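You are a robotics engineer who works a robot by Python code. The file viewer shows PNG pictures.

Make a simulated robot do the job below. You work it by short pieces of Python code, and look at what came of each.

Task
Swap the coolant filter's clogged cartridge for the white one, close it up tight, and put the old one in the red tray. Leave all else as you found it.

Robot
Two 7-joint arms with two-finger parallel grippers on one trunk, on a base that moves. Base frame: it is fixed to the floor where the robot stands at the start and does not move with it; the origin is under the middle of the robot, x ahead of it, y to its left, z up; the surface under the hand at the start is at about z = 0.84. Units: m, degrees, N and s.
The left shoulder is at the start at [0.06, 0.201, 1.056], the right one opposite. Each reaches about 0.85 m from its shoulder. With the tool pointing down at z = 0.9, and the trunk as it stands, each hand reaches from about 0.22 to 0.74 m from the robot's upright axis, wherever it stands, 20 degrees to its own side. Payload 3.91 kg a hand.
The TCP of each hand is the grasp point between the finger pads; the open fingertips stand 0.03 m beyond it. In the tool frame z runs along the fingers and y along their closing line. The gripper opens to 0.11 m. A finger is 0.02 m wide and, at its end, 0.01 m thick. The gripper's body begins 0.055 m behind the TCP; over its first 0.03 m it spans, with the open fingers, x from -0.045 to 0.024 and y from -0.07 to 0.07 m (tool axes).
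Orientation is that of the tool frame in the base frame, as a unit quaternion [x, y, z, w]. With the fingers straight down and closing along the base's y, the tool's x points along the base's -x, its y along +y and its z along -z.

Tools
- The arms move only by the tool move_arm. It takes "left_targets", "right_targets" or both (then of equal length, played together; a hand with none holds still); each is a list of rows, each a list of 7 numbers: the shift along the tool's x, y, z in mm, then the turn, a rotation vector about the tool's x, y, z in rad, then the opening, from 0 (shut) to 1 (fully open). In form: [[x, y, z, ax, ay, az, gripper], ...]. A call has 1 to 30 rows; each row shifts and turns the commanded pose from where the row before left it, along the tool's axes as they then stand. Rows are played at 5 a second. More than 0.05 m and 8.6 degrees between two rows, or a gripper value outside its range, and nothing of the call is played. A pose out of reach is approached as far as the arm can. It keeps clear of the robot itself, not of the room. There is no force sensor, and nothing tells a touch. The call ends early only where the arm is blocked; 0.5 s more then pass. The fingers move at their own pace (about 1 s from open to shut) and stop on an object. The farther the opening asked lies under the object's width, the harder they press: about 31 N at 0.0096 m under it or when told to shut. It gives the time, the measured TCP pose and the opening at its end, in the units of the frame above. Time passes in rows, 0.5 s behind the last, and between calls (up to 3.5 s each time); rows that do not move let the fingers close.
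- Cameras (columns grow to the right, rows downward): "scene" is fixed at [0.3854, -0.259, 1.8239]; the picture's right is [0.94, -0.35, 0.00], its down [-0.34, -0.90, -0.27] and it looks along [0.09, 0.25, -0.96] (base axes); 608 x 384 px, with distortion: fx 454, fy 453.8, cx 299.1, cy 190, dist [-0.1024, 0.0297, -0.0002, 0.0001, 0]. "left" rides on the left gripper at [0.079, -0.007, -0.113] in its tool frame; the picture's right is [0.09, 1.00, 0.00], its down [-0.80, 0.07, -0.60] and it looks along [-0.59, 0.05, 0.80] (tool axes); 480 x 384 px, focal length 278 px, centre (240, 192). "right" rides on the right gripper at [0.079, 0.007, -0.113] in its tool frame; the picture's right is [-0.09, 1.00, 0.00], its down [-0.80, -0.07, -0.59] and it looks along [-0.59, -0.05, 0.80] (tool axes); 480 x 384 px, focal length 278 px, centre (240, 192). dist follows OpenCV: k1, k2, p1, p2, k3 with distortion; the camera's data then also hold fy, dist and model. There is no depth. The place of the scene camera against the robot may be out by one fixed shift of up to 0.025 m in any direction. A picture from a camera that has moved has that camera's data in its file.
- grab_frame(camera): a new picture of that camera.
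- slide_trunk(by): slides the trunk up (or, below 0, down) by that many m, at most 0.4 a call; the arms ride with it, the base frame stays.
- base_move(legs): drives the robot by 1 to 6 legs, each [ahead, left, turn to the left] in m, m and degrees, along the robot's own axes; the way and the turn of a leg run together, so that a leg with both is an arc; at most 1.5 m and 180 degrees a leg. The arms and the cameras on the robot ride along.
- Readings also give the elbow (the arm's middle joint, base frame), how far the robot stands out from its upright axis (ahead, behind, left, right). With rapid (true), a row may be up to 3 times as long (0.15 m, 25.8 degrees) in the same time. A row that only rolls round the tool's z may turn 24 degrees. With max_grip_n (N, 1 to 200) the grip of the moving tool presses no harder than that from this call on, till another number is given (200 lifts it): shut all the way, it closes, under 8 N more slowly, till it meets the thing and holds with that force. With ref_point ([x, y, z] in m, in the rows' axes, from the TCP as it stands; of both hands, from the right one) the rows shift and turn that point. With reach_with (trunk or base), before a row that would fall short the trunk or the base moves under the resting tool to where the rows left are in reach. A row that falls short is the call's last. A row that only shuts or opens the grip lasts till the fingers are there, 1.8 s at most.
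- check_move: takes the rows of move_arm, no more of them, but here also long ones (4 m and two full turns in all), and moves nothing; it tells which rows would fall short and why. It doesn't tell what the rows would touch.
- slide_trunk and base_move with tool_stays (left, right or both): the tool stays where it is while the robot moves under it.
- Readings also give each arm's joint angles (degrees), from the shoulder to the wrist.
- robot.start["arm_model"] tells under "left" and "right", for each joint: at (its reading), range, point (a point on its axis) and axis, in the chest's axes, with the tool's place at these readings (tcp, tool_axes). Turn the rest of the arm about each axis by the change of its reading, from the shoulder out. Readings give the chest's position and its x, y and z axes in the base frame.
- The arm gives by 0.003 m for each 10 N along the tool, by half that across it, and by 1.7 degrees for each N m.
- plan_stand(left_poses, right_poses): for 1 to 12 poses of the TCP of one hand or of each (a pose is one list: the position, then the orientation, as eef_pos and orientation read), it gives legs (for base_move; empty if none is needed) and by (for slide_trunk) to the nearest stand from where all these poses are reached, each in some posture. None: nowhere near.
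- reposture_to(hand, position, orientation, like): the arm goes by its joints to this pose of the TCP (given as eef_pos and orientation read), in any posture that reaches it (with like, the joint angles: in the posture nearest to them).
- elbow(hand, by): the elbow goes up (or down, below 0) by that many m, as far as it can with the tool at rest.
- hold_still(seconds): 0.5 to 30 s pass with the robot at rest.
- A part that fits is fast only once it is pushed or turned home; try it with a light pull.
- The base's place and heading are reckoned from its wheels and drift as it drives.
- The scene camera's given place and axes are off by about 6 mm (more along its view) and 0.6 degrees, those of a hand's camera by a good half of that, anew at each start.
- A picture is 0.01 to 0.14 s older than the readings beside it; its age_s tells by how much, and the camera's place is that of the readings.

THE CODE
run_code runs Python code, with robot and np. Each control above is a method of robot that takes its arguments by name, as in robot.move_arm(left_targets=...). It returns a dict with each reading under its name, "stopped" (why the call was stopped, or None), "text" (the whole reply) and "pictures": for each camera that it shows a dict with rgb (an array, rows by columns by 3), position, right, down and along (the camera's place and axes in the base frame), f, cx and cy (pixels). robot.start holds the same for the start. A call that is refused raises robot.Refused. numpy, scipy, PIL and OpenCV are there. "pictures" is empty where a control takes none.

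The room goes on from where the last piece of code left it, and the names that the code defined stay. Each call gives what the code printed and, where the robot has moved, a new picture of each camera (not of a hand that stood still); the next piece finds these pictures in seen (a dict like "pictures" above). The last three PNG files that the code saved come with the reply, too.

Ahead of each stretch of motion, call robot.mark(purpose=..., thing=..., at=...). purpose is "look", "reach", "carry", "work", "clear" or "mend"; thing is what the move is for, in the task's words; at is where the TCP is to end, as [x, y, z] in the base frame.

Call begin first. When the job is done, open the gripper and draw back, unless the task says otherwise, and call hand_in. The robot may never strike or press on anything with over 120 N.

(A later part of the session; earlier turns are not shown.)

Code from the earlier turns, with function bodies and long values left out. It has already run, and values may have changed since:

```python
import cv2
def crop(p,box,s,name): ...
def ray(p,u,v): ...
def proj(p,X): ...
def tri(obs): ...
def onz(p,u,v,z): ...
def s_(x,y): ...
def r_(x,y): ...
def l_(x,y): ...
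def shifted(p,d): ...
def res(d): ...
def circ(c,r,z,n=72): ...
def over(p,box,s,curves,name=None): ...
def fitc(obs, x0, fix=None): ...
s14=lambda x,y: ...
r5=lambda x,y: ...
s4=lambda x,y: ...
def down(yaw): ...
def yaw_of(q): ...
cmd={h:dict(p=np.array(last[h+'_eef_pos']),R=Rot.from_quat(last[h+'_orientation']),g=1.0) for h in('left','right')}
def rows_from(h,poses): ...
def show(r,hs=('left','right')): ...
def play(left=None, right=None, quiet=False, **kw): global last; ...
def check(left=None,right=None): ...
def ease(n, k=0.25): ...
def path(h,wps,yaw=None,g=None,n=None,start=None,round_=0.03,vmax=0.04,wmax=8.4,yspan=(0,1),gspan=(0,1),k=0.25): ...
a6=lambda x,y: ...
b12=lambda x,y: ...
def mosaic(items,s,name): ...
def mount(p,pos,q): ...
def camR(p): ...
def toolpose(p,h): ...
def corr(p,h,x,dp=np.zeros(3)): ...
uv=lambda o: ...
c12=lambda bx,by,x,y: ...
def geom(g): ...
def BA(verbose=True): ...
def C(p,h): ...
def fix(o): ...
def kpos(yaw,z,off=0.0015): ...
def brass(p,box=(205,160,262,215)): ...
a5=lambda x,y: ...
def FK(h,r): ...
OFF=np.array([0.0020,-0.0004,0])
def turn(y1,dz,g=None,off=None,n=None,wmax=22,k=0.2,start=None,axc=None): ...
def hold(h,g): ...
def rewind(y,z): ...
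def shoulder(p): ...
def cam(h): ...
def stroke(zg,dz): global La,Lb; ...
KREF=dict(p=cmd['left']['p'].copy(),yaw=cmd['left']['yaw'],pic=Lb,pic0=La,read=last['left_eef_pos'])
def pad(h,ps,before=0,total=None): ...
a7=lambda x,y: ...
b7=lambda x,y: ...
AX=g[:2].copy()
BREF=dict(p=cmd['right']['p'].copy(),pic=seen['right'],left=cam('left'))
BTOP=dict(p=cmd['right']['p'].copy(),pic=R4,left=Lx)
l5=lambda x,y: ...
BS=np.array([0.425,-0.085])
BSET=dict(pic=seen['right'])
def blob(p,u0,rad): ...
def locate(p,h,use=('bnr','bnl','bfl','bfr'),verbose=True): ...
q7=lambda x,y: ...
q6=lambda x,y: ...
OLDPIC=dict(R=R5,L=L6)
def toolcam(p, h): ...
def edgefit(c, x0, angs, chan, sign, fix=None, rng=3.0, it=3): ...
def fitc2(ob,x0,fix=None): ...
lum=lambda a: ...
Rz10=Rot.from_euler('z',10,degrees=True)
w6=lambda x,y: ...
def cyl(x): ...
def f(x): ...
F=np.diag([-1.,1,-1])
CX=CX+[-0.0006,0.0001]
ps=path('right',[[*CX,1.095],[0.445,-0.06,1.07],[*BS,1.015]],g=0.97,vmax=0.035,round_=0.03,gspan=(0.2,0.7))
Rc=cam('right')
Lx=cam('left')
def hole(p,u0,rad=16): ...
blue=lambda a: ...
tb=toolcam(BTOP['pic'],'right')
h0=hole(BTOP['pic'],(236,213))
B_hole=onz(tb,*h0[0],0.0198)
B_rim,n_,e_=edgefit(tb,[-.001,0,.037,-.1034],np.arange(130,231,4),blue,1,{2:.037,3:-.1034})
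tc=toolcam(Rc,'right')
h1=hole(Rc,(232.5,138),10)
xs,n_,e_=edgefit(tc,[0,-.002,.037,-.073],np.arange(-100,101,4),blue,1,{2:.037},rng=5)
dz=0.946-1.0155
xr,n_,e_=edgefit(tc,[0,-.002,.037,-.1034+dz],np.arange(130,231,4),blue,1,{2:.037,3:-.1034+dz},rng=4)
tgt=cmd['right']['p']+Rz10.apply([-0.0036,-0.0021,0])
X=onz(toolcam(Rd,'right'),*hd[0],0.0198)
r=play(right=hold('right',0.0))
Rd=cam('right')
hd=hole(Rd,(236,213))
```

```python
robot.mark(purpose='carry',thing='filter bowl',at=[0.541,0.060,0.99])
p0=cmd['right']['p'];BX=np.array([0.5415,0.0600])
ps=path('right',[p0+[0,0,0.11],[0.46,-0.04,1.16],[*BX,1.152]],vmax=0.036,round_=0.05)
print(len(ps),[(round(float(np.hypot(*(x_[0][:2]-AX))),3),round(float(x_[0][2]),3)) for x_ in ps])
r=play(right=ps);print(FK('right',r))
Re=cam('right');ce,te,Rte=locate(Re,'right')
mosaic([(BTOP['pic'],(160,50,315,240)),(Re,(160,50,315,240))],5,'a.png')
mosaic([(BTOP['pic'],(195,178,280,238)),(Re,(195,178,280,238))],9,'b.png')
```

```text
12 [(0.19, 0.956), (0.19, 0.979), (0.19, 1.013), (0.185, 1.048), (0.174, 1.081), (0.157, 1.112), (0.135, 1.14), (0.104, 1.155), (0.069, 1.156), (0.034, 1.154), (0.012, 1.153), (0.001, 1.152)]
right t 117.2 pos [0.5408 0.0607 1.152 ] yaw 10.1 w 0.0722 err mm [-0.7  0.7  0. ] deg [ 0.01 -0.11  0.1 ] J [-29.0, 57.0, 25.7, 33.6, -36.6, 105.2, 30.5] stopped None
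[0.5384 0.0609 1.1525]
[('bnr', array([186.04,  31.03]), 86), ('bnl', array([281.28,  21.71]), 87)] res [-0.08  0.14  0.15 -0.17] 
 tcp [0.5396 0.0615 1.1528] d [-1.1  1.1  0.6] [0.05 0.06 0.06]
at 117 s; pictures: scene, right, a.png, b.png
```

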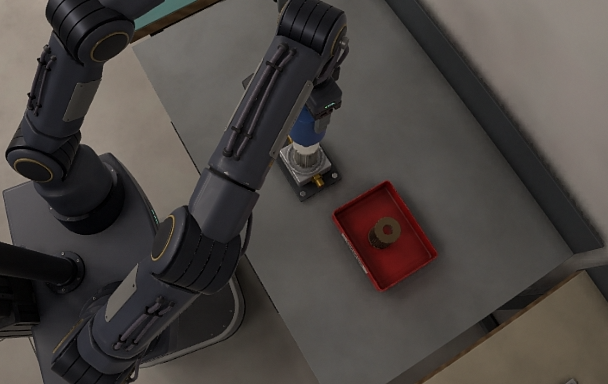

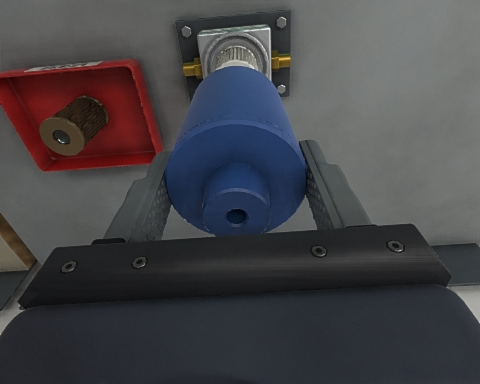

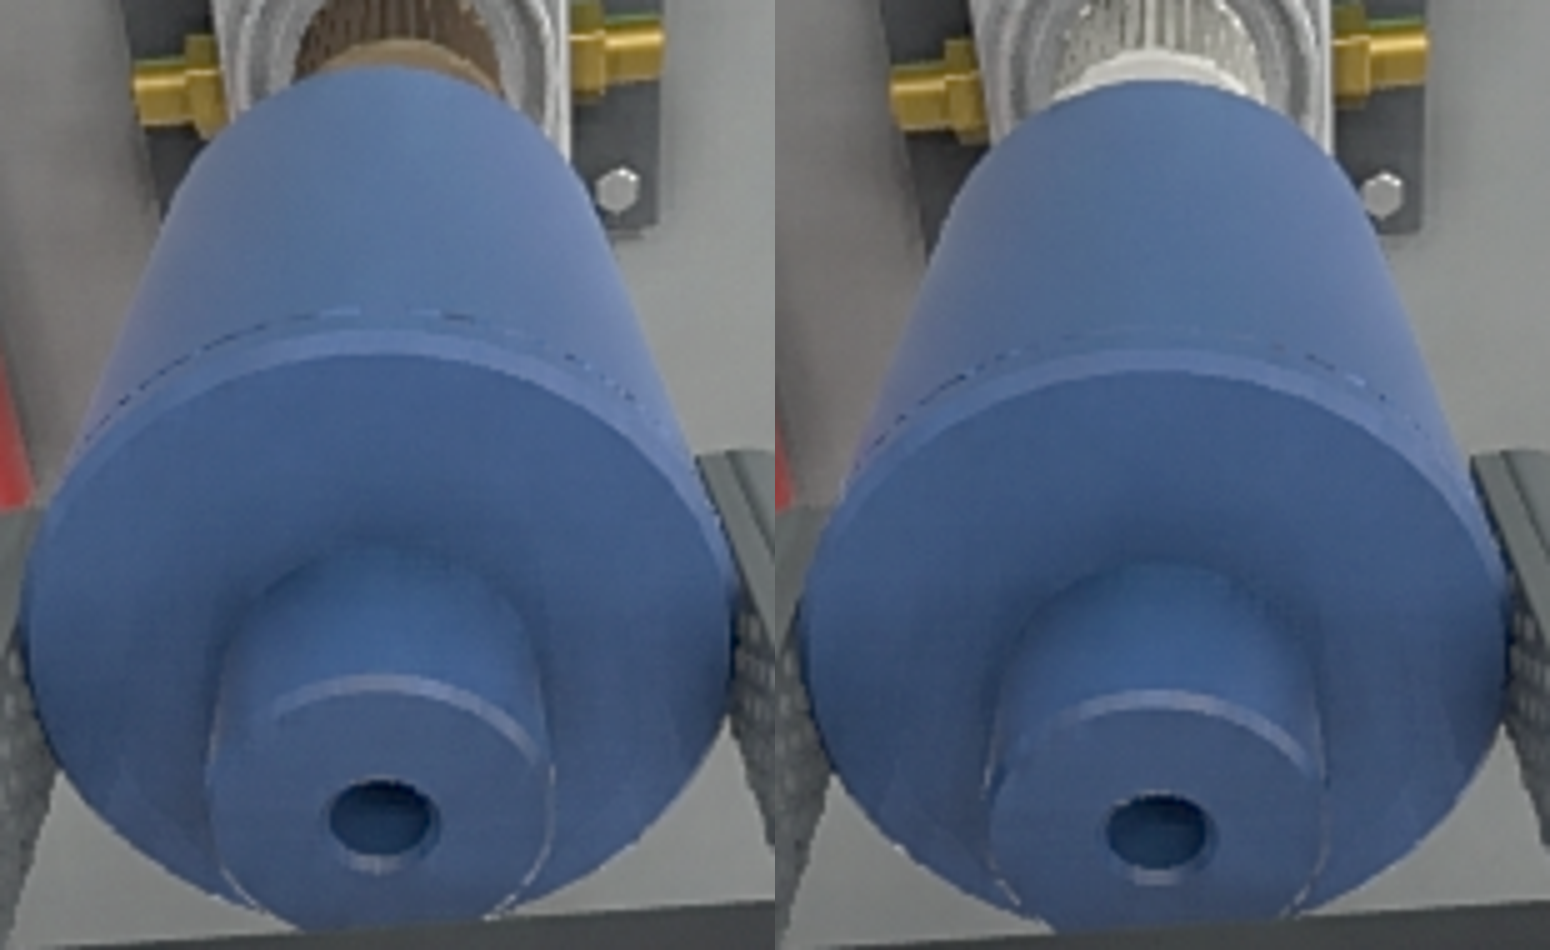

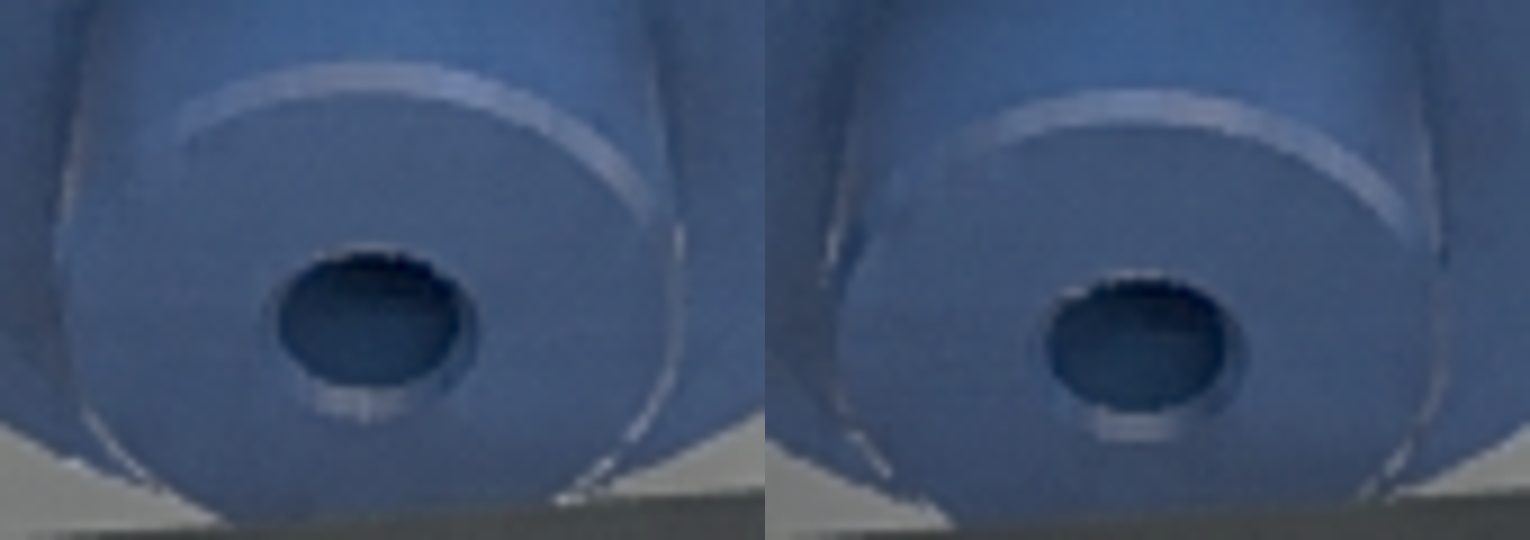

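```python
BX=np.array([0.5420,0.0596])
r=play(right=path('right',[[*BX,1.135],[*BX,1.048]],vmax=0.018,k=0.35));print(FK('right',r))
Re=cam('right');ce,te,Rte=locate(Re,'right')
_,t_,Rt_=locate(BREF['pic'],'right',verbose=False)
print('ref hole',(t_+Rt_@F@[-.0016,.0002,-.004]).round(4),'rim',(t_+Rt_@F@[-.0022,-.0002,-.1034]).round(4))
print('now hole',(te+Rte@F@[.0002,.0003,-.004]).round(4),'rim',(te+Rte@F@[-.0002,-.0002,-.1034]).round(4))
crop(Re,(160,20,315,240),5,'a.png')
```

```text
right t 119.9 pos [0.5425 0.0567 1.0485] yaw 10.1 w 0.0722 err mm [ 0.5 -2.9  0.5] deg [ 0.01 -0.11  0.1 ] J [-21.5, 56.5, 26.6, 54.2, -37.4, 87.7, 36.1] stopped None
[0.5402 0.0568 1.0487]
[('bnr', array([174.1,  42.9]), 134), ('bnl', array([298.41,  30.92]), 142), ('bfl', array([295.33, 113.62]), 89)] res [-0.15  0.19  0.05 -0.13  0.14 -0.02] 
 tcp [0.5421 0.0577 1.0498] d [0.2 0.4 1.5] [-0.   -0.    0.13]
ref hole [0.5411 0.0604 0.9879] rim [0.5408 0.0598 0.8885]
now hole [0.5423 0.058  1.0458] rim [0.542  0.0577 0.9464]
at 120 s; pictures: scene, right, a.png
```

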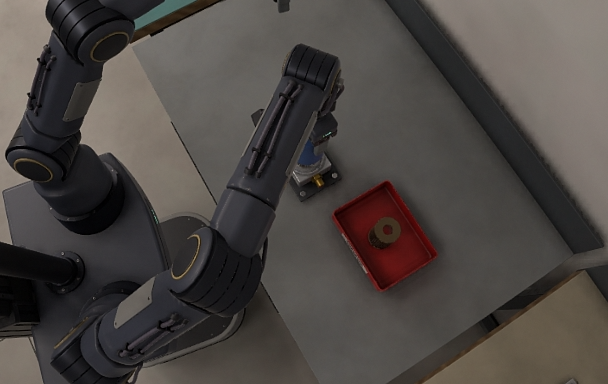

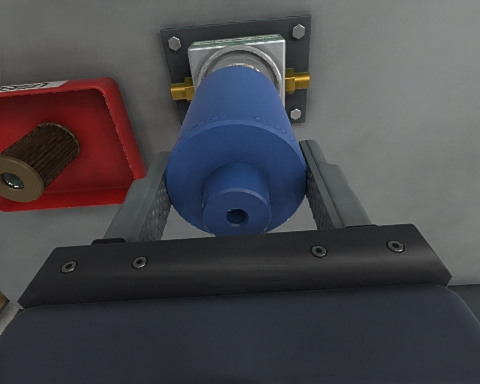

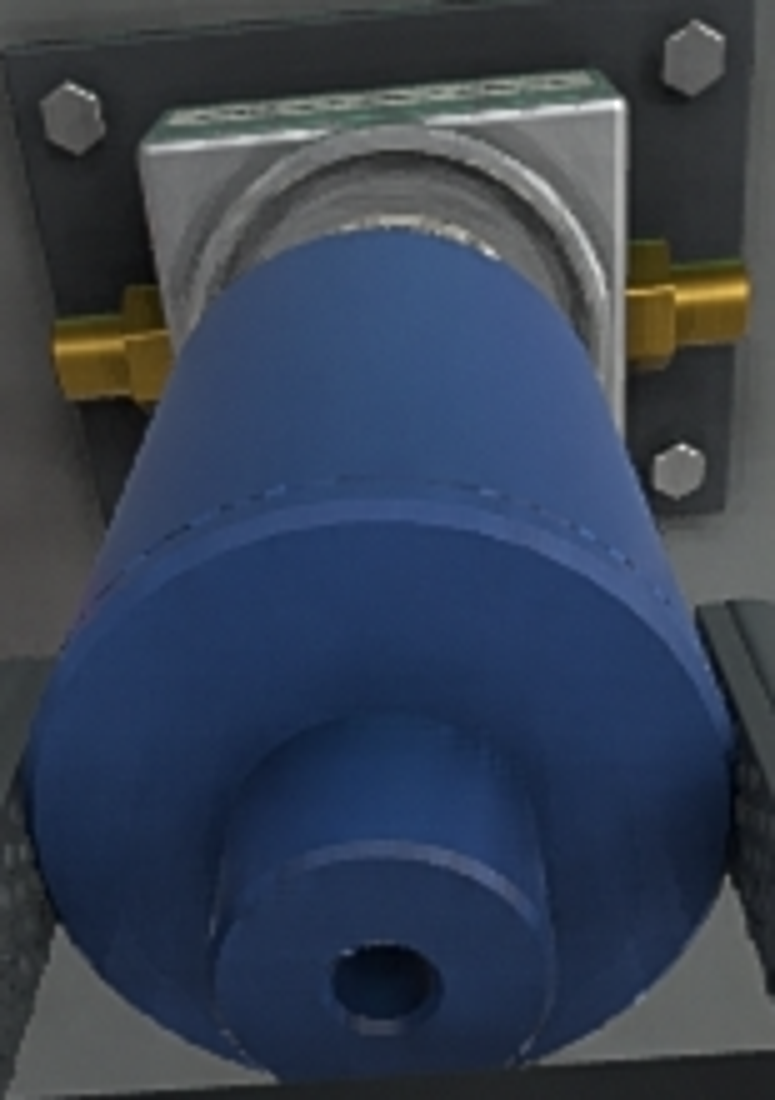

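```python
BX=BX+[-0.0011,0.0023]
r=play(right=[(np.r_[BX,1.0455],10,0),(np.r_[BX,1.042],10,0)]);print(FK('right',r))
def bowlstate():
    global Re
    Re=cam('right');ce,te,Rte=locate(Re,'right');hh=te+Rte@F@[.0002,.0003,-.004]
    print('now hole',hh.round(4),'rim',(te+Rte@F@[-.0002,-.0002,-.1034]).round(4));return hh
hh=bowlstate()
if np.hypot(hh[0]-.5411,hh[1]-.0603)<0.0011:
    r=play(right=path('right',[[*BX,1.026]],vmax=0.005));print(FK('right',r));hh=bowlstate()
crop(Re,(160,20,315,240),5,'a.png')
```

```text
right t 120.6 pos [0.5401 0.0597 1.0439] yaw 10.1 w 0.0722 err mm [-0.8 -2.2  1.9] deg [ 0.01 -0.11  0.1 ] J [-21.6, 56.6, 26.5, 55.1, -37.4, 86.8, 36.7] stopped None
[0.538  0.0597 1.0438]
[('bnr', array([170.87,  46.33]), 136), ('bnl', array([296.38,  34.23]), 145)] res [-0.13  0.06  0.17 -0.02] 
 tcp [0.54   0.0609 1.0444] d [-0.3  1.   1.4] [0.03 0.02 0.01]
now hole [0.5401 0.0612 1.0404] rim [0.5397 0.0605 0.941 ]
at 121 s; pictures: scene, right, a.png
```

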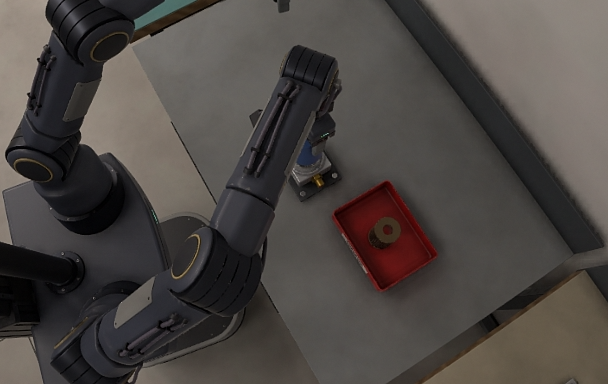

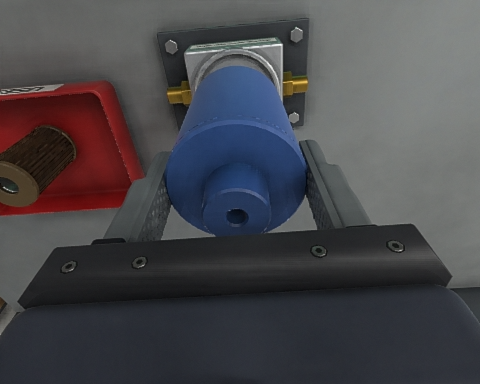

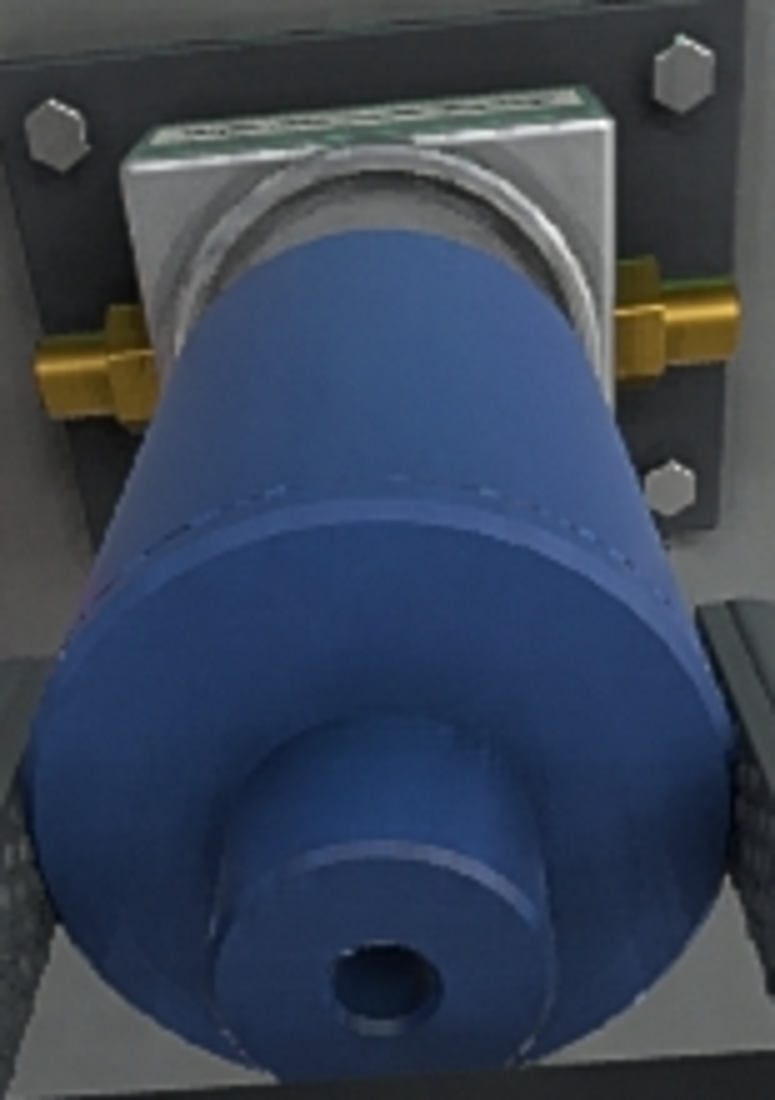

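```python
BX=BX+[0.0005,-0.0005]
r=play(right=path('right',[[*BX,1.039],[*BX,1.025]],vmax=0.005));print(FK('right',r));hh=bowlstate()
crop(Re,(160,20,315,240),5,'a.png')
```

```text
right t 122.0 pos [0.5406 0.0601 1.0261] yaw 10.1 w 0.0722 err mm [-0.8 -1.3  1.1] deg [ 0.01 -0.11  0.1 ] J [-21.0, 57.4, 26.0, 56.8, -37.6, 84.4, 37.2] stopped None
[0.5389 0.0603 1.0263]
[('bnr', array([166.87,  48.57]), 150), ('bnl', array([299.54,  35.9 ]), 158)] res [-0.05  0.1   0.04 -0.1 ] 
 tcp [0.5407 0.0606 1.0274] d [-0.4 -0.4  0.5] [-0.02  0.01  0.06]
now hole [0.5408 0.061  1.0234] rim [0.5405 0.0605 0.924 ]
at 122 s; pictures: scene, right, a.png
```

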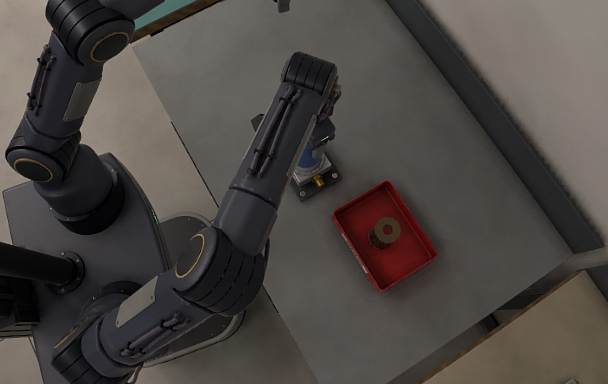

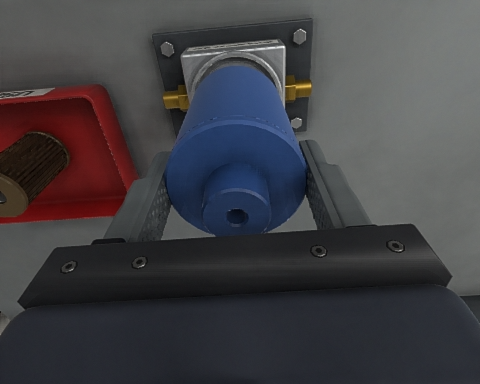

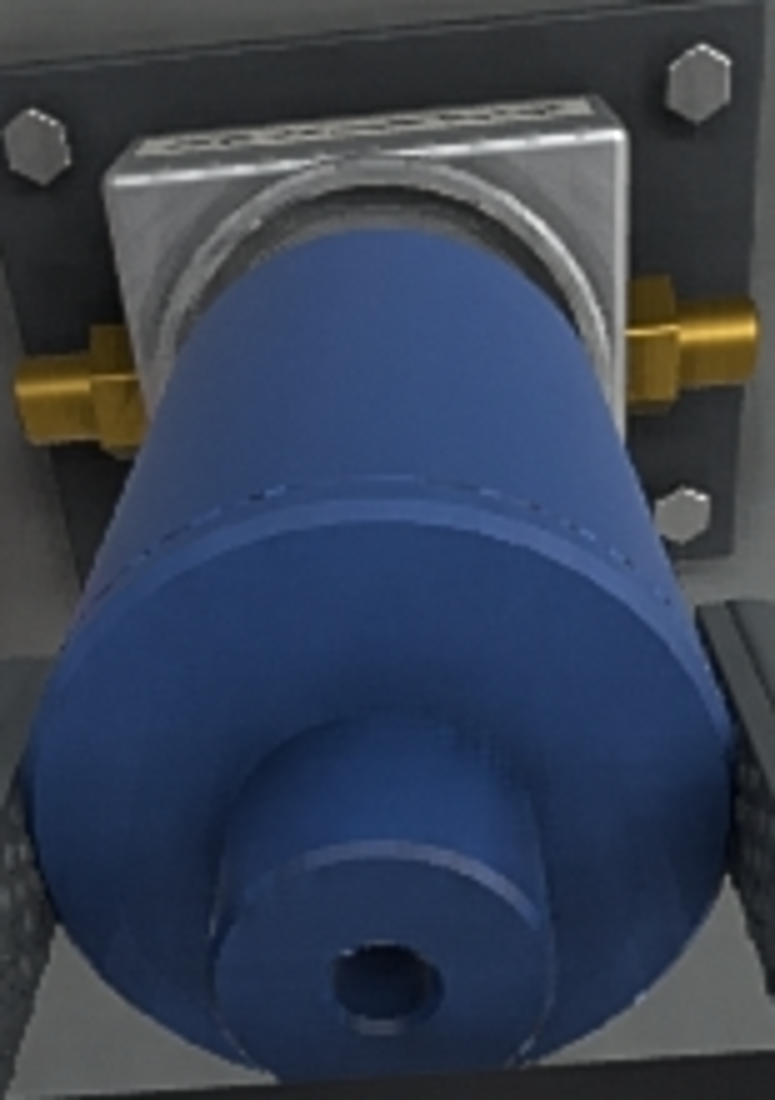

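```python
r=play(right=path('right',[[*BX,1.004]],vmax=0.008))
assert r['right_eef_pos'][2]-1.004<0.0045
r=play(right=path('right',[[*BX,0.9865]],vmax=0.006));print(FK('right',r));hh=bowlstate()
mosaic([(BREF['pic'],(160,30,315,240)),(Re,(160,30,315,240))],5,'a.png')
Lx=cam('left');mosaic([(BREF['left'],(360,40,480,160)),(Lx,(360,40,480,160))],6,'b.png')
```

```text
right t 123.0 pos [0.5412 0.0608 1.0028] yaw 10.1 w 0.0722 err mm [-0.2 -0.6 -1.2] deg [ 0.01 -0.11  0.1 ] J [-20.2, 58.4, 25.3, 59.1, -38.0, 81.2, 37.8] stopped None
right t 124.1 pos [0.5406 0.0611 0.9916] yaw 10.1 w 0.0722 err mm [-0.8 -0.3  5.1] deg [ 0.02 -0.23  0.1 ] J [-19.8, 58.9, 24.9, 60.5, -38.2, 79.2, 38.2] stopped None
[0.54   0.0612 0.9924]
[('bnr', array([157.42,  55.98]), 188), ('bnl', array([306.69,  41.69]), 198)] res [-0.01  0.1   0.02 -0.07] 
 tcp [0.5408 0.0612 0.9921] d [0.8 0.5 0.5] [ 0.   -0.02  0.05]
now hole [0.5409 0.0615 0.9881] rim [0.541  0.0612 0.8887]
at 124 s; pictures: scene, right, a.png, b.png
```

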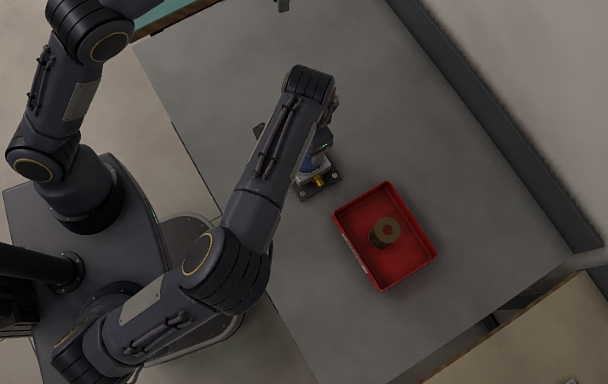

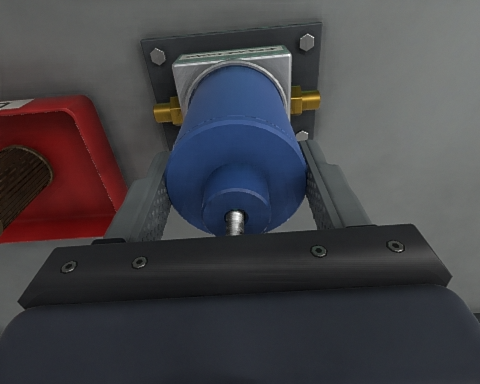

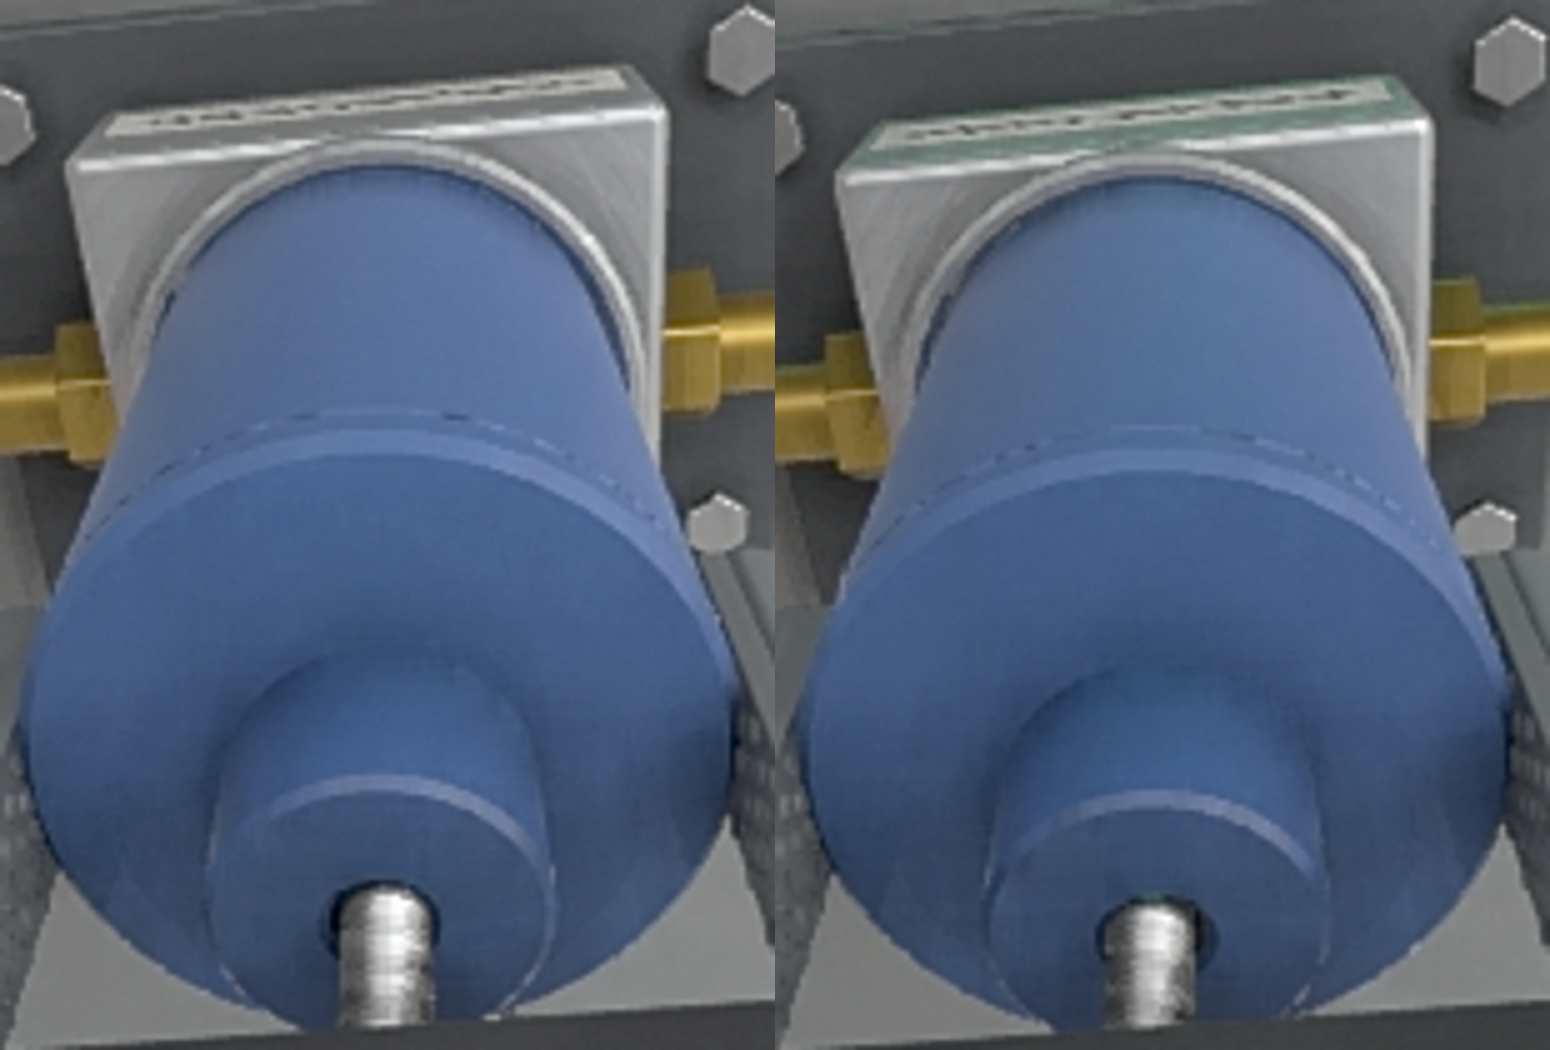

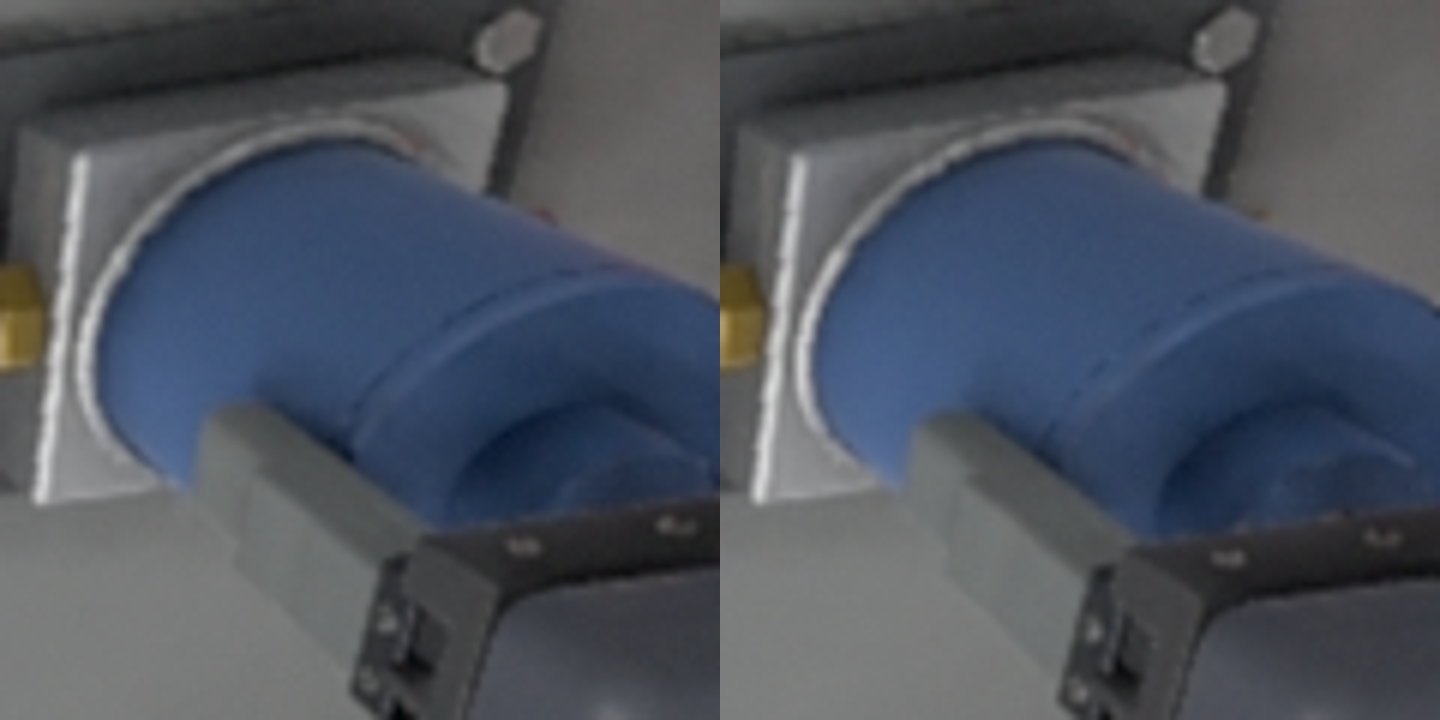

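```python
robot.mark(purpose='clear',thing='filter bowl',at=[0.49,-0.22,1.21])
r=play(right=[(np.r_[BX,0.990],10,0.0),(np.r_[BX,0.990],10,0.92)],quiet=True)
pr=path('right',[[*BX,1.115],[0.49,-0.22,1.21]],g=1.0,vmax=0.038,round_=0.04)
KX=KREF['p'][:2].copy()
pl=path('left',[[KX[0]+0.003,KX[1]+0.02,1.115],[*KX,1.066]],yaw=153.5,vmax=0.03,round_=0.035,yspan=(0,0.8),k=0.3)
nb_=8
r=play(right=pr[:4],quiet=True) if False else None
n=max(len(pr),len(pl)+nb_);pl=pad('left',pl,nb_,n);pr=pad('right',pr,0,n)
print(n,check(left=pl,right=pr),min(np.linalg.norm((a[0]-b[0])[:2]) for a,b in zip(pl,pr)))
robot.mark(purpose='carry',thing='filter knob',at=[float(KX[0]),float(KX[1]),1.045])
r=play(left=pl,right=pr);print(FK('left',r))
Lk=cam('left');ck,tk,Rtk=locate(Lk,'left');_,t0,Rt0=locate(KREF['pic'],'left');_,t1,Rt1=locate(KREF['pic0'],'left');print(brass(Lk),brass(KREF['pic']))
Rk=cam('right');crop(Rk,(380,90,480,210),8,'b.png');crop(Lk,(150,10,320,230),5,'a.png')
```

```text
20 every row is in reach 0.2256841155243319
left t 130.1 pos [0.5385 0.061  1.0662] yaw 153.5 w 0.044 err mm [-1.5  1.   0.2] deg [0.14 0.09 0.04] J [-46.4, 47.8, -45.0, 67.4, 12.1, 79.1, 162.2] stopped None
right t 130.1 pos [ 0.4872 -0.2207  1.2118] yaw 10.0 w 0.1096 err mm [-2.8 -0.7  1.8] deg [ 0.02 -0.23 -0.02] J [1.8, 23.5, 25.6, 61.7, -29.2, 103.1, 7.4] stopped None
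[0.5383 0.0632 1.0675]
[('bnr', array([305.24,  76.29]), 105), ('bfl', array([169.7 ,  70.04]), 110)] res [ 0.13  0.1  -0.1   0.  ] 
 tcp [0.5386 0.063  1.0669] d [-1.6  0.1  1.5] [-0.    0.06 -0.03]
[('bnr', array([307.73,  80.5 ]), 111), ('bfl', array([165.41,  75.1 ]), 118)] res [-0.    0.07  0.02 -0.01] 
 tcp [0.5393 0.062  1.0493] d [-1.4  0.2  0.3] [-0.    0.05 -0.02]
[('bnr', array([308.12,  83.18]), 115), ('bfl', array([163.8 ,  77.68]), 122)] res [-0.01  0.11 -0.02 -0.07] 
 tcp [0.5393 0.0617 1.0433] d [-0.5  0.9  0.3] [ 0.02  0.02 -0.06]
(array([232.48234789, 186.12139787]), array([24.12735939, 29.21458626])) (array([232.47494485, 186.11243577]), array([24.18803978, 29.21208572]))
at 130 s; pictures: scene, right, left, b.png, a.png
```

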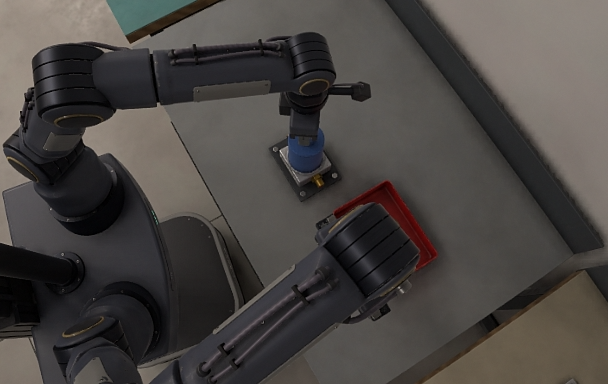

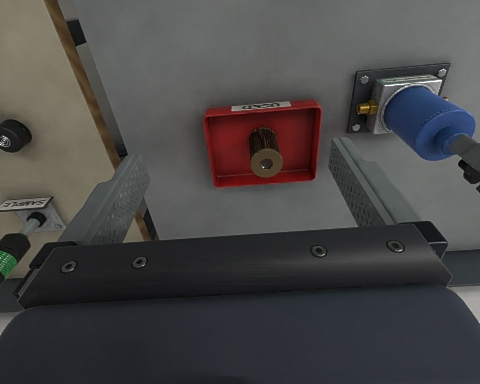

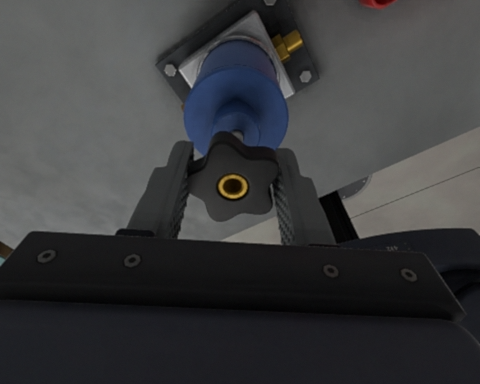

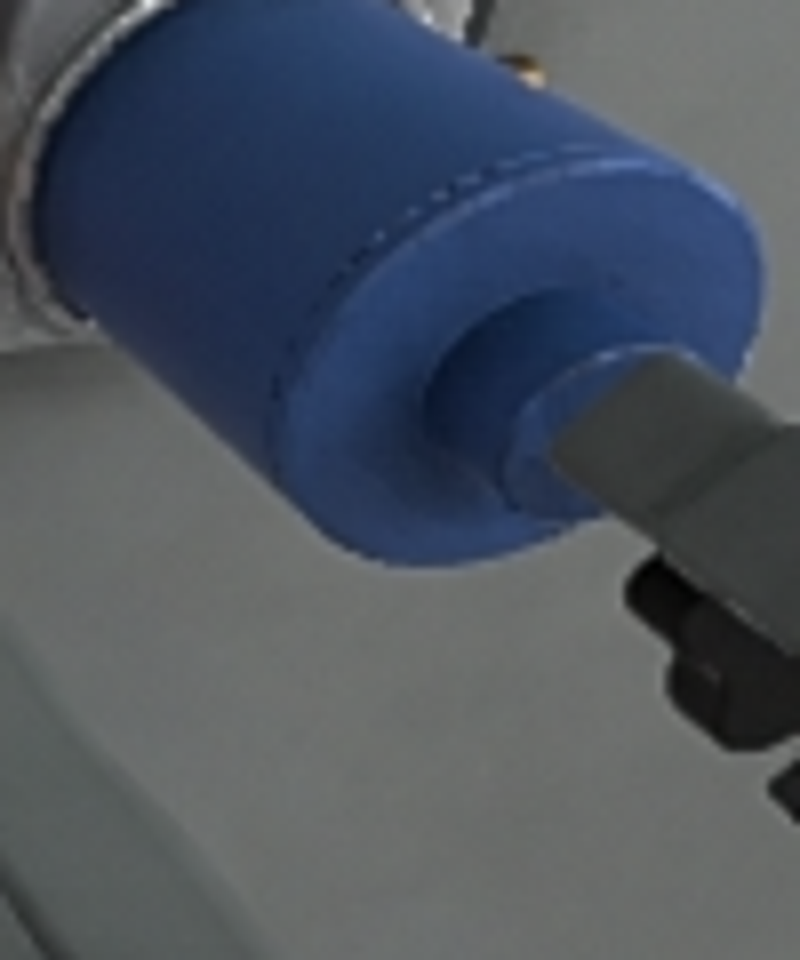

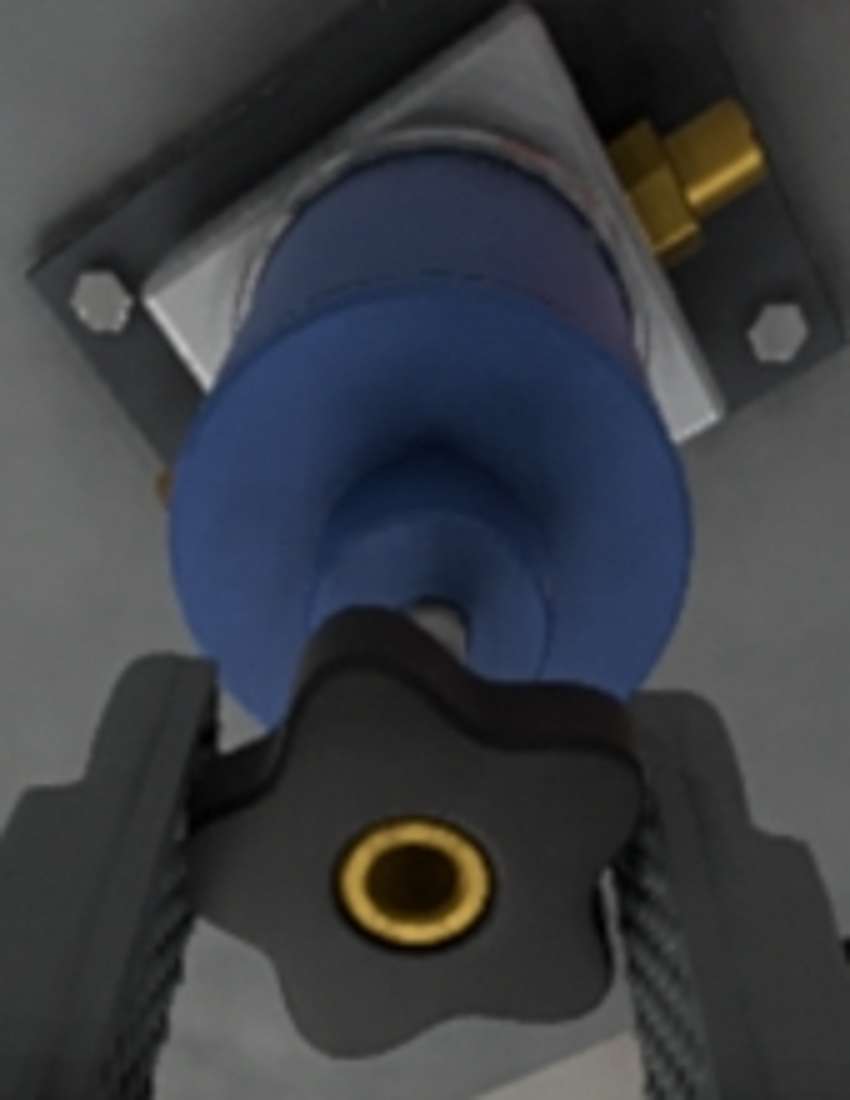

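```python
KX=KX+[0.0006,-0.0011]
r=play(left=[(np.r_[KX,1.063],153.5,0),(np.r_[KX,1.0595],153.5,0)])
Lk=cam('left');ck,tk,Rtk=locate(Lk,'left')
if np.hypot(tk[0]-.5393,tk[1]-.0617)<0.0012:
    r=play(left=path('left',[[*KX,1.048]],vmax=0.004));Lk=cam('left');ck,tk,Rtk=locate(Lk,'left');print(brass(Lk),shoulder(Lk))
mosaic([(KREF['pic'],(165,30,305,230)),(Lk,(165,30,305,230))],5,'a.png')
```

```text
left t 130.8 pos [0.5392 0.0608 1.0598] yaw 153.5 w 0.044 err mm [-1.4  1.9  0.3] deg [0.16 0.2  0.04] J [-46.3, 48.2, -44.8, 68.0, 12.2, 78.3, 162.2] stopped None
[('bnr', array([305.66,  77.91]), 108), ('bfl', array([167.99,  71.47]), 112)] res [ 0.06 -0.02 -0.11  0.04] 
 tcp [0.539  0.0621 1.0611] d [0.4 0.9 0.8] [ 0.04 -0.02  0.02]
left t 131.9 pos [0.5393 0.0618 1.049 ] yaw 153.5 w 0.044 err mm [-1.3  2.9  1. ] deg [0.14 0.09 0.04] J [-46.0, 48.9, -44.6, 69.0, 12.5, 76.6, 162.0] stopped None
[('bnr', array([307.47,  82.1 ]), 113), ('bfl', array([165.88,  75.72]), 119)] res [ 0.09  0.07 -0.1  -0.05] 
 tcp [0.5402 0.0616 1.0496] d [0.2 0.2 1. ] [-0.   -0.   -0.03]
(array([232.46784362, 186.0726779 ]), array([24.20383072, 29.21049881])) (np.float64(177.0), np.float64(290.56), np.float64(113.56))
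at 132 s; pictures: scene, left, a.png
```

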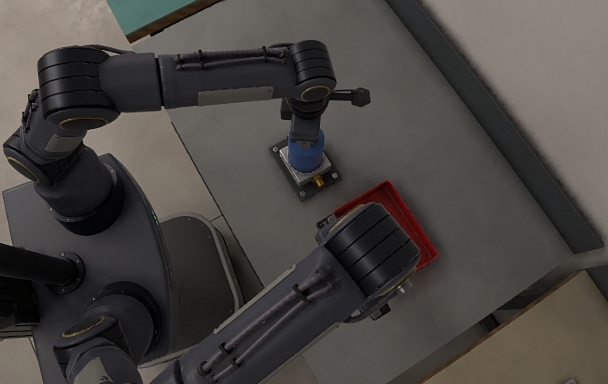

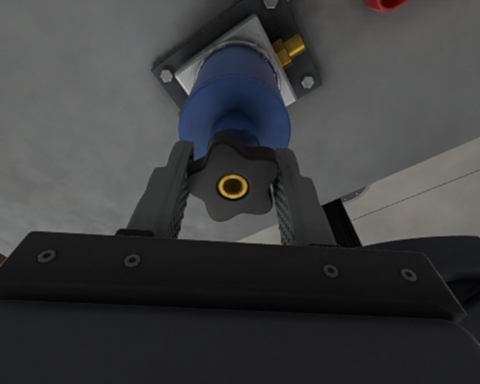

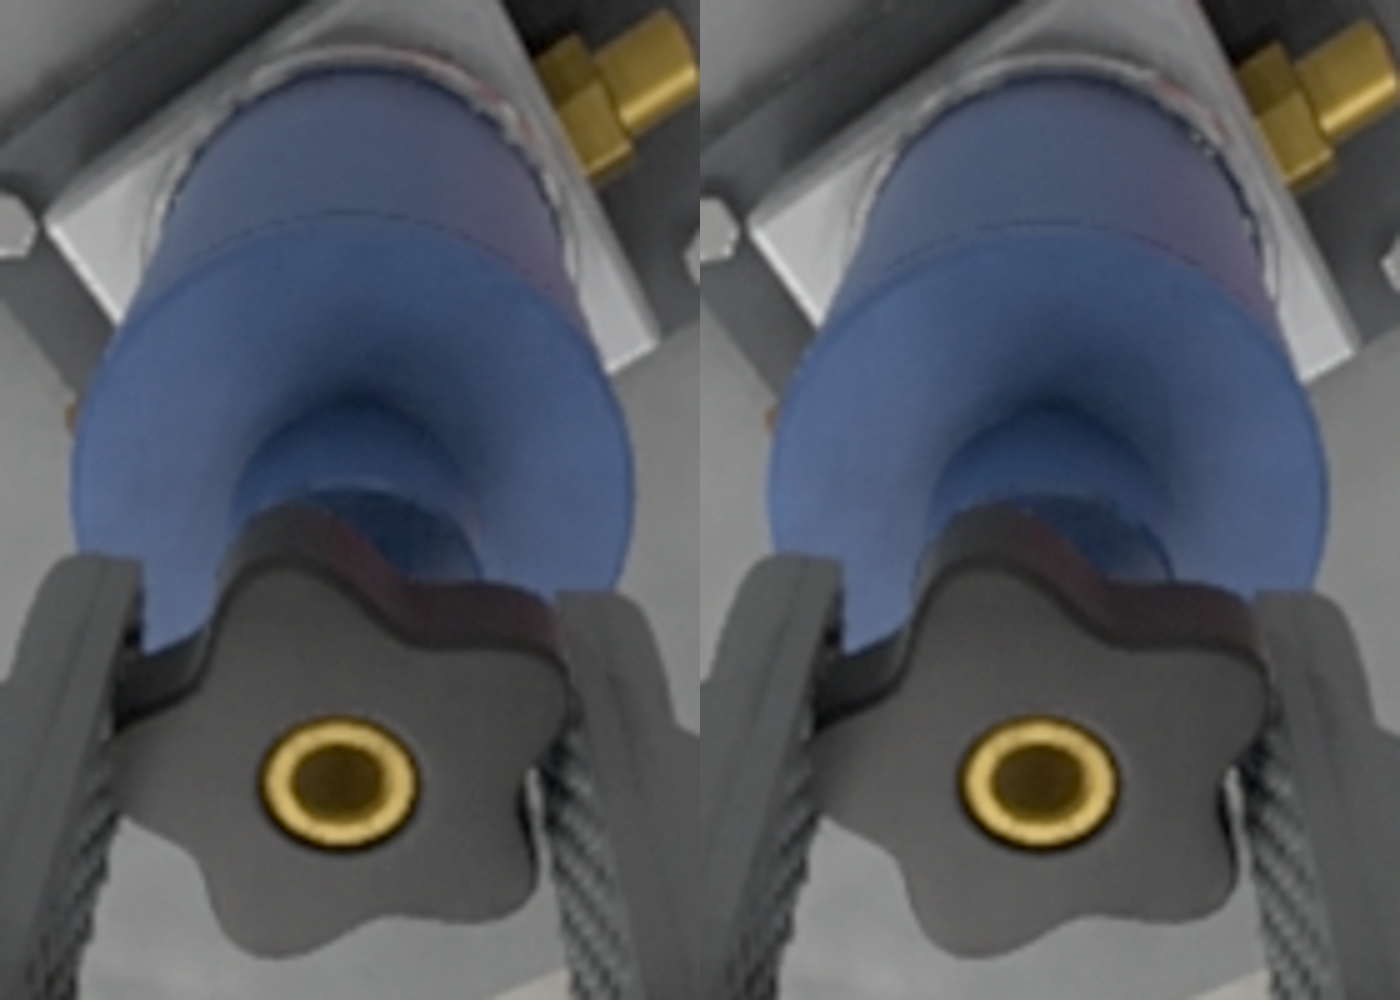

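```python
AXC=np.array([0.5417,0.0590])
robot.mark(purpose='work',thing='filter knob',at=[0.540,0.060,1.039])
pk=np.r_[AXC,1.040]-down(153.5).apply(OFF)
ps=[((cmd['left']['p']*2+pk)/3,153.5,0),((cmd['left']['p']+2*pk)/3,153.5,0),(pk,153.5,0)]
r=play(left=ps);La=cam('left');locate(La,'left');print(shoulder(La),brass(La))
r=play(left=turn(-206.5,-0.00125,wmax=21));Lb=cam('left');locate(Lb,'left');print(shoulder(Lb),brass(Lb))
mosaic([(La,(165,30,305,230)),(Lb,(165,30,305,230))],5,'a.png')
```

```text
left t 132.7 pos [0.5389 0.0612 1.0433] yaw 153.5 w 0.044 err mm [-0.8  1.7  3.3] deg [-0.   -0.    0.04] J [-46.0, 49.0, -44.5, 70.1, 12.7, 75.3, 161.8] stopped None
[('bnr', array([308.26,  83.46]), 112), ('bfl', array([164.07,  77.15]), 122)] res [ 0.07  0.21 -0.08 -0.14] 
 tcp [0.5393 0.0617 1.0433] d [-0.8  0.5  1.2] [-0.01  0.04 -0.1 ]
(np.float64(174.73), np.float64(291.6), np.float64(116.87)) (array([232.48216396, 186.05821385]), array([24.24117851, 29.19849777]))
left t 137.1 pos [0.5397 0.0598 1.0416] yaw 153.1 w 0.044 err mm [-0.   0.3  2.9] deg [-0.03 -0.11 -0.43] J [-5.0, 45.6, 31.7, 70.1, -39.6, 82.9, -166.4] stopped None
[('bnr', array([308.19,  83.8 ]), 115), ('bfl', array([163.57,  77.7 ]), 123)] res [ 0.03 -0.08 -0.1   0.12] 
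 tcp [0.5394 0.0615 1.0423] d [-0.   1.6  0.9] [ 0.07 -0.01  0.06]
(np.float64(174.21), np.float64(292.0), np.float64(117.79)) (array([232.5976504 , 186.05725166]), array([24.20321274, 29.10573196]))
at 137 s; pictures: scene, left, a.png
```

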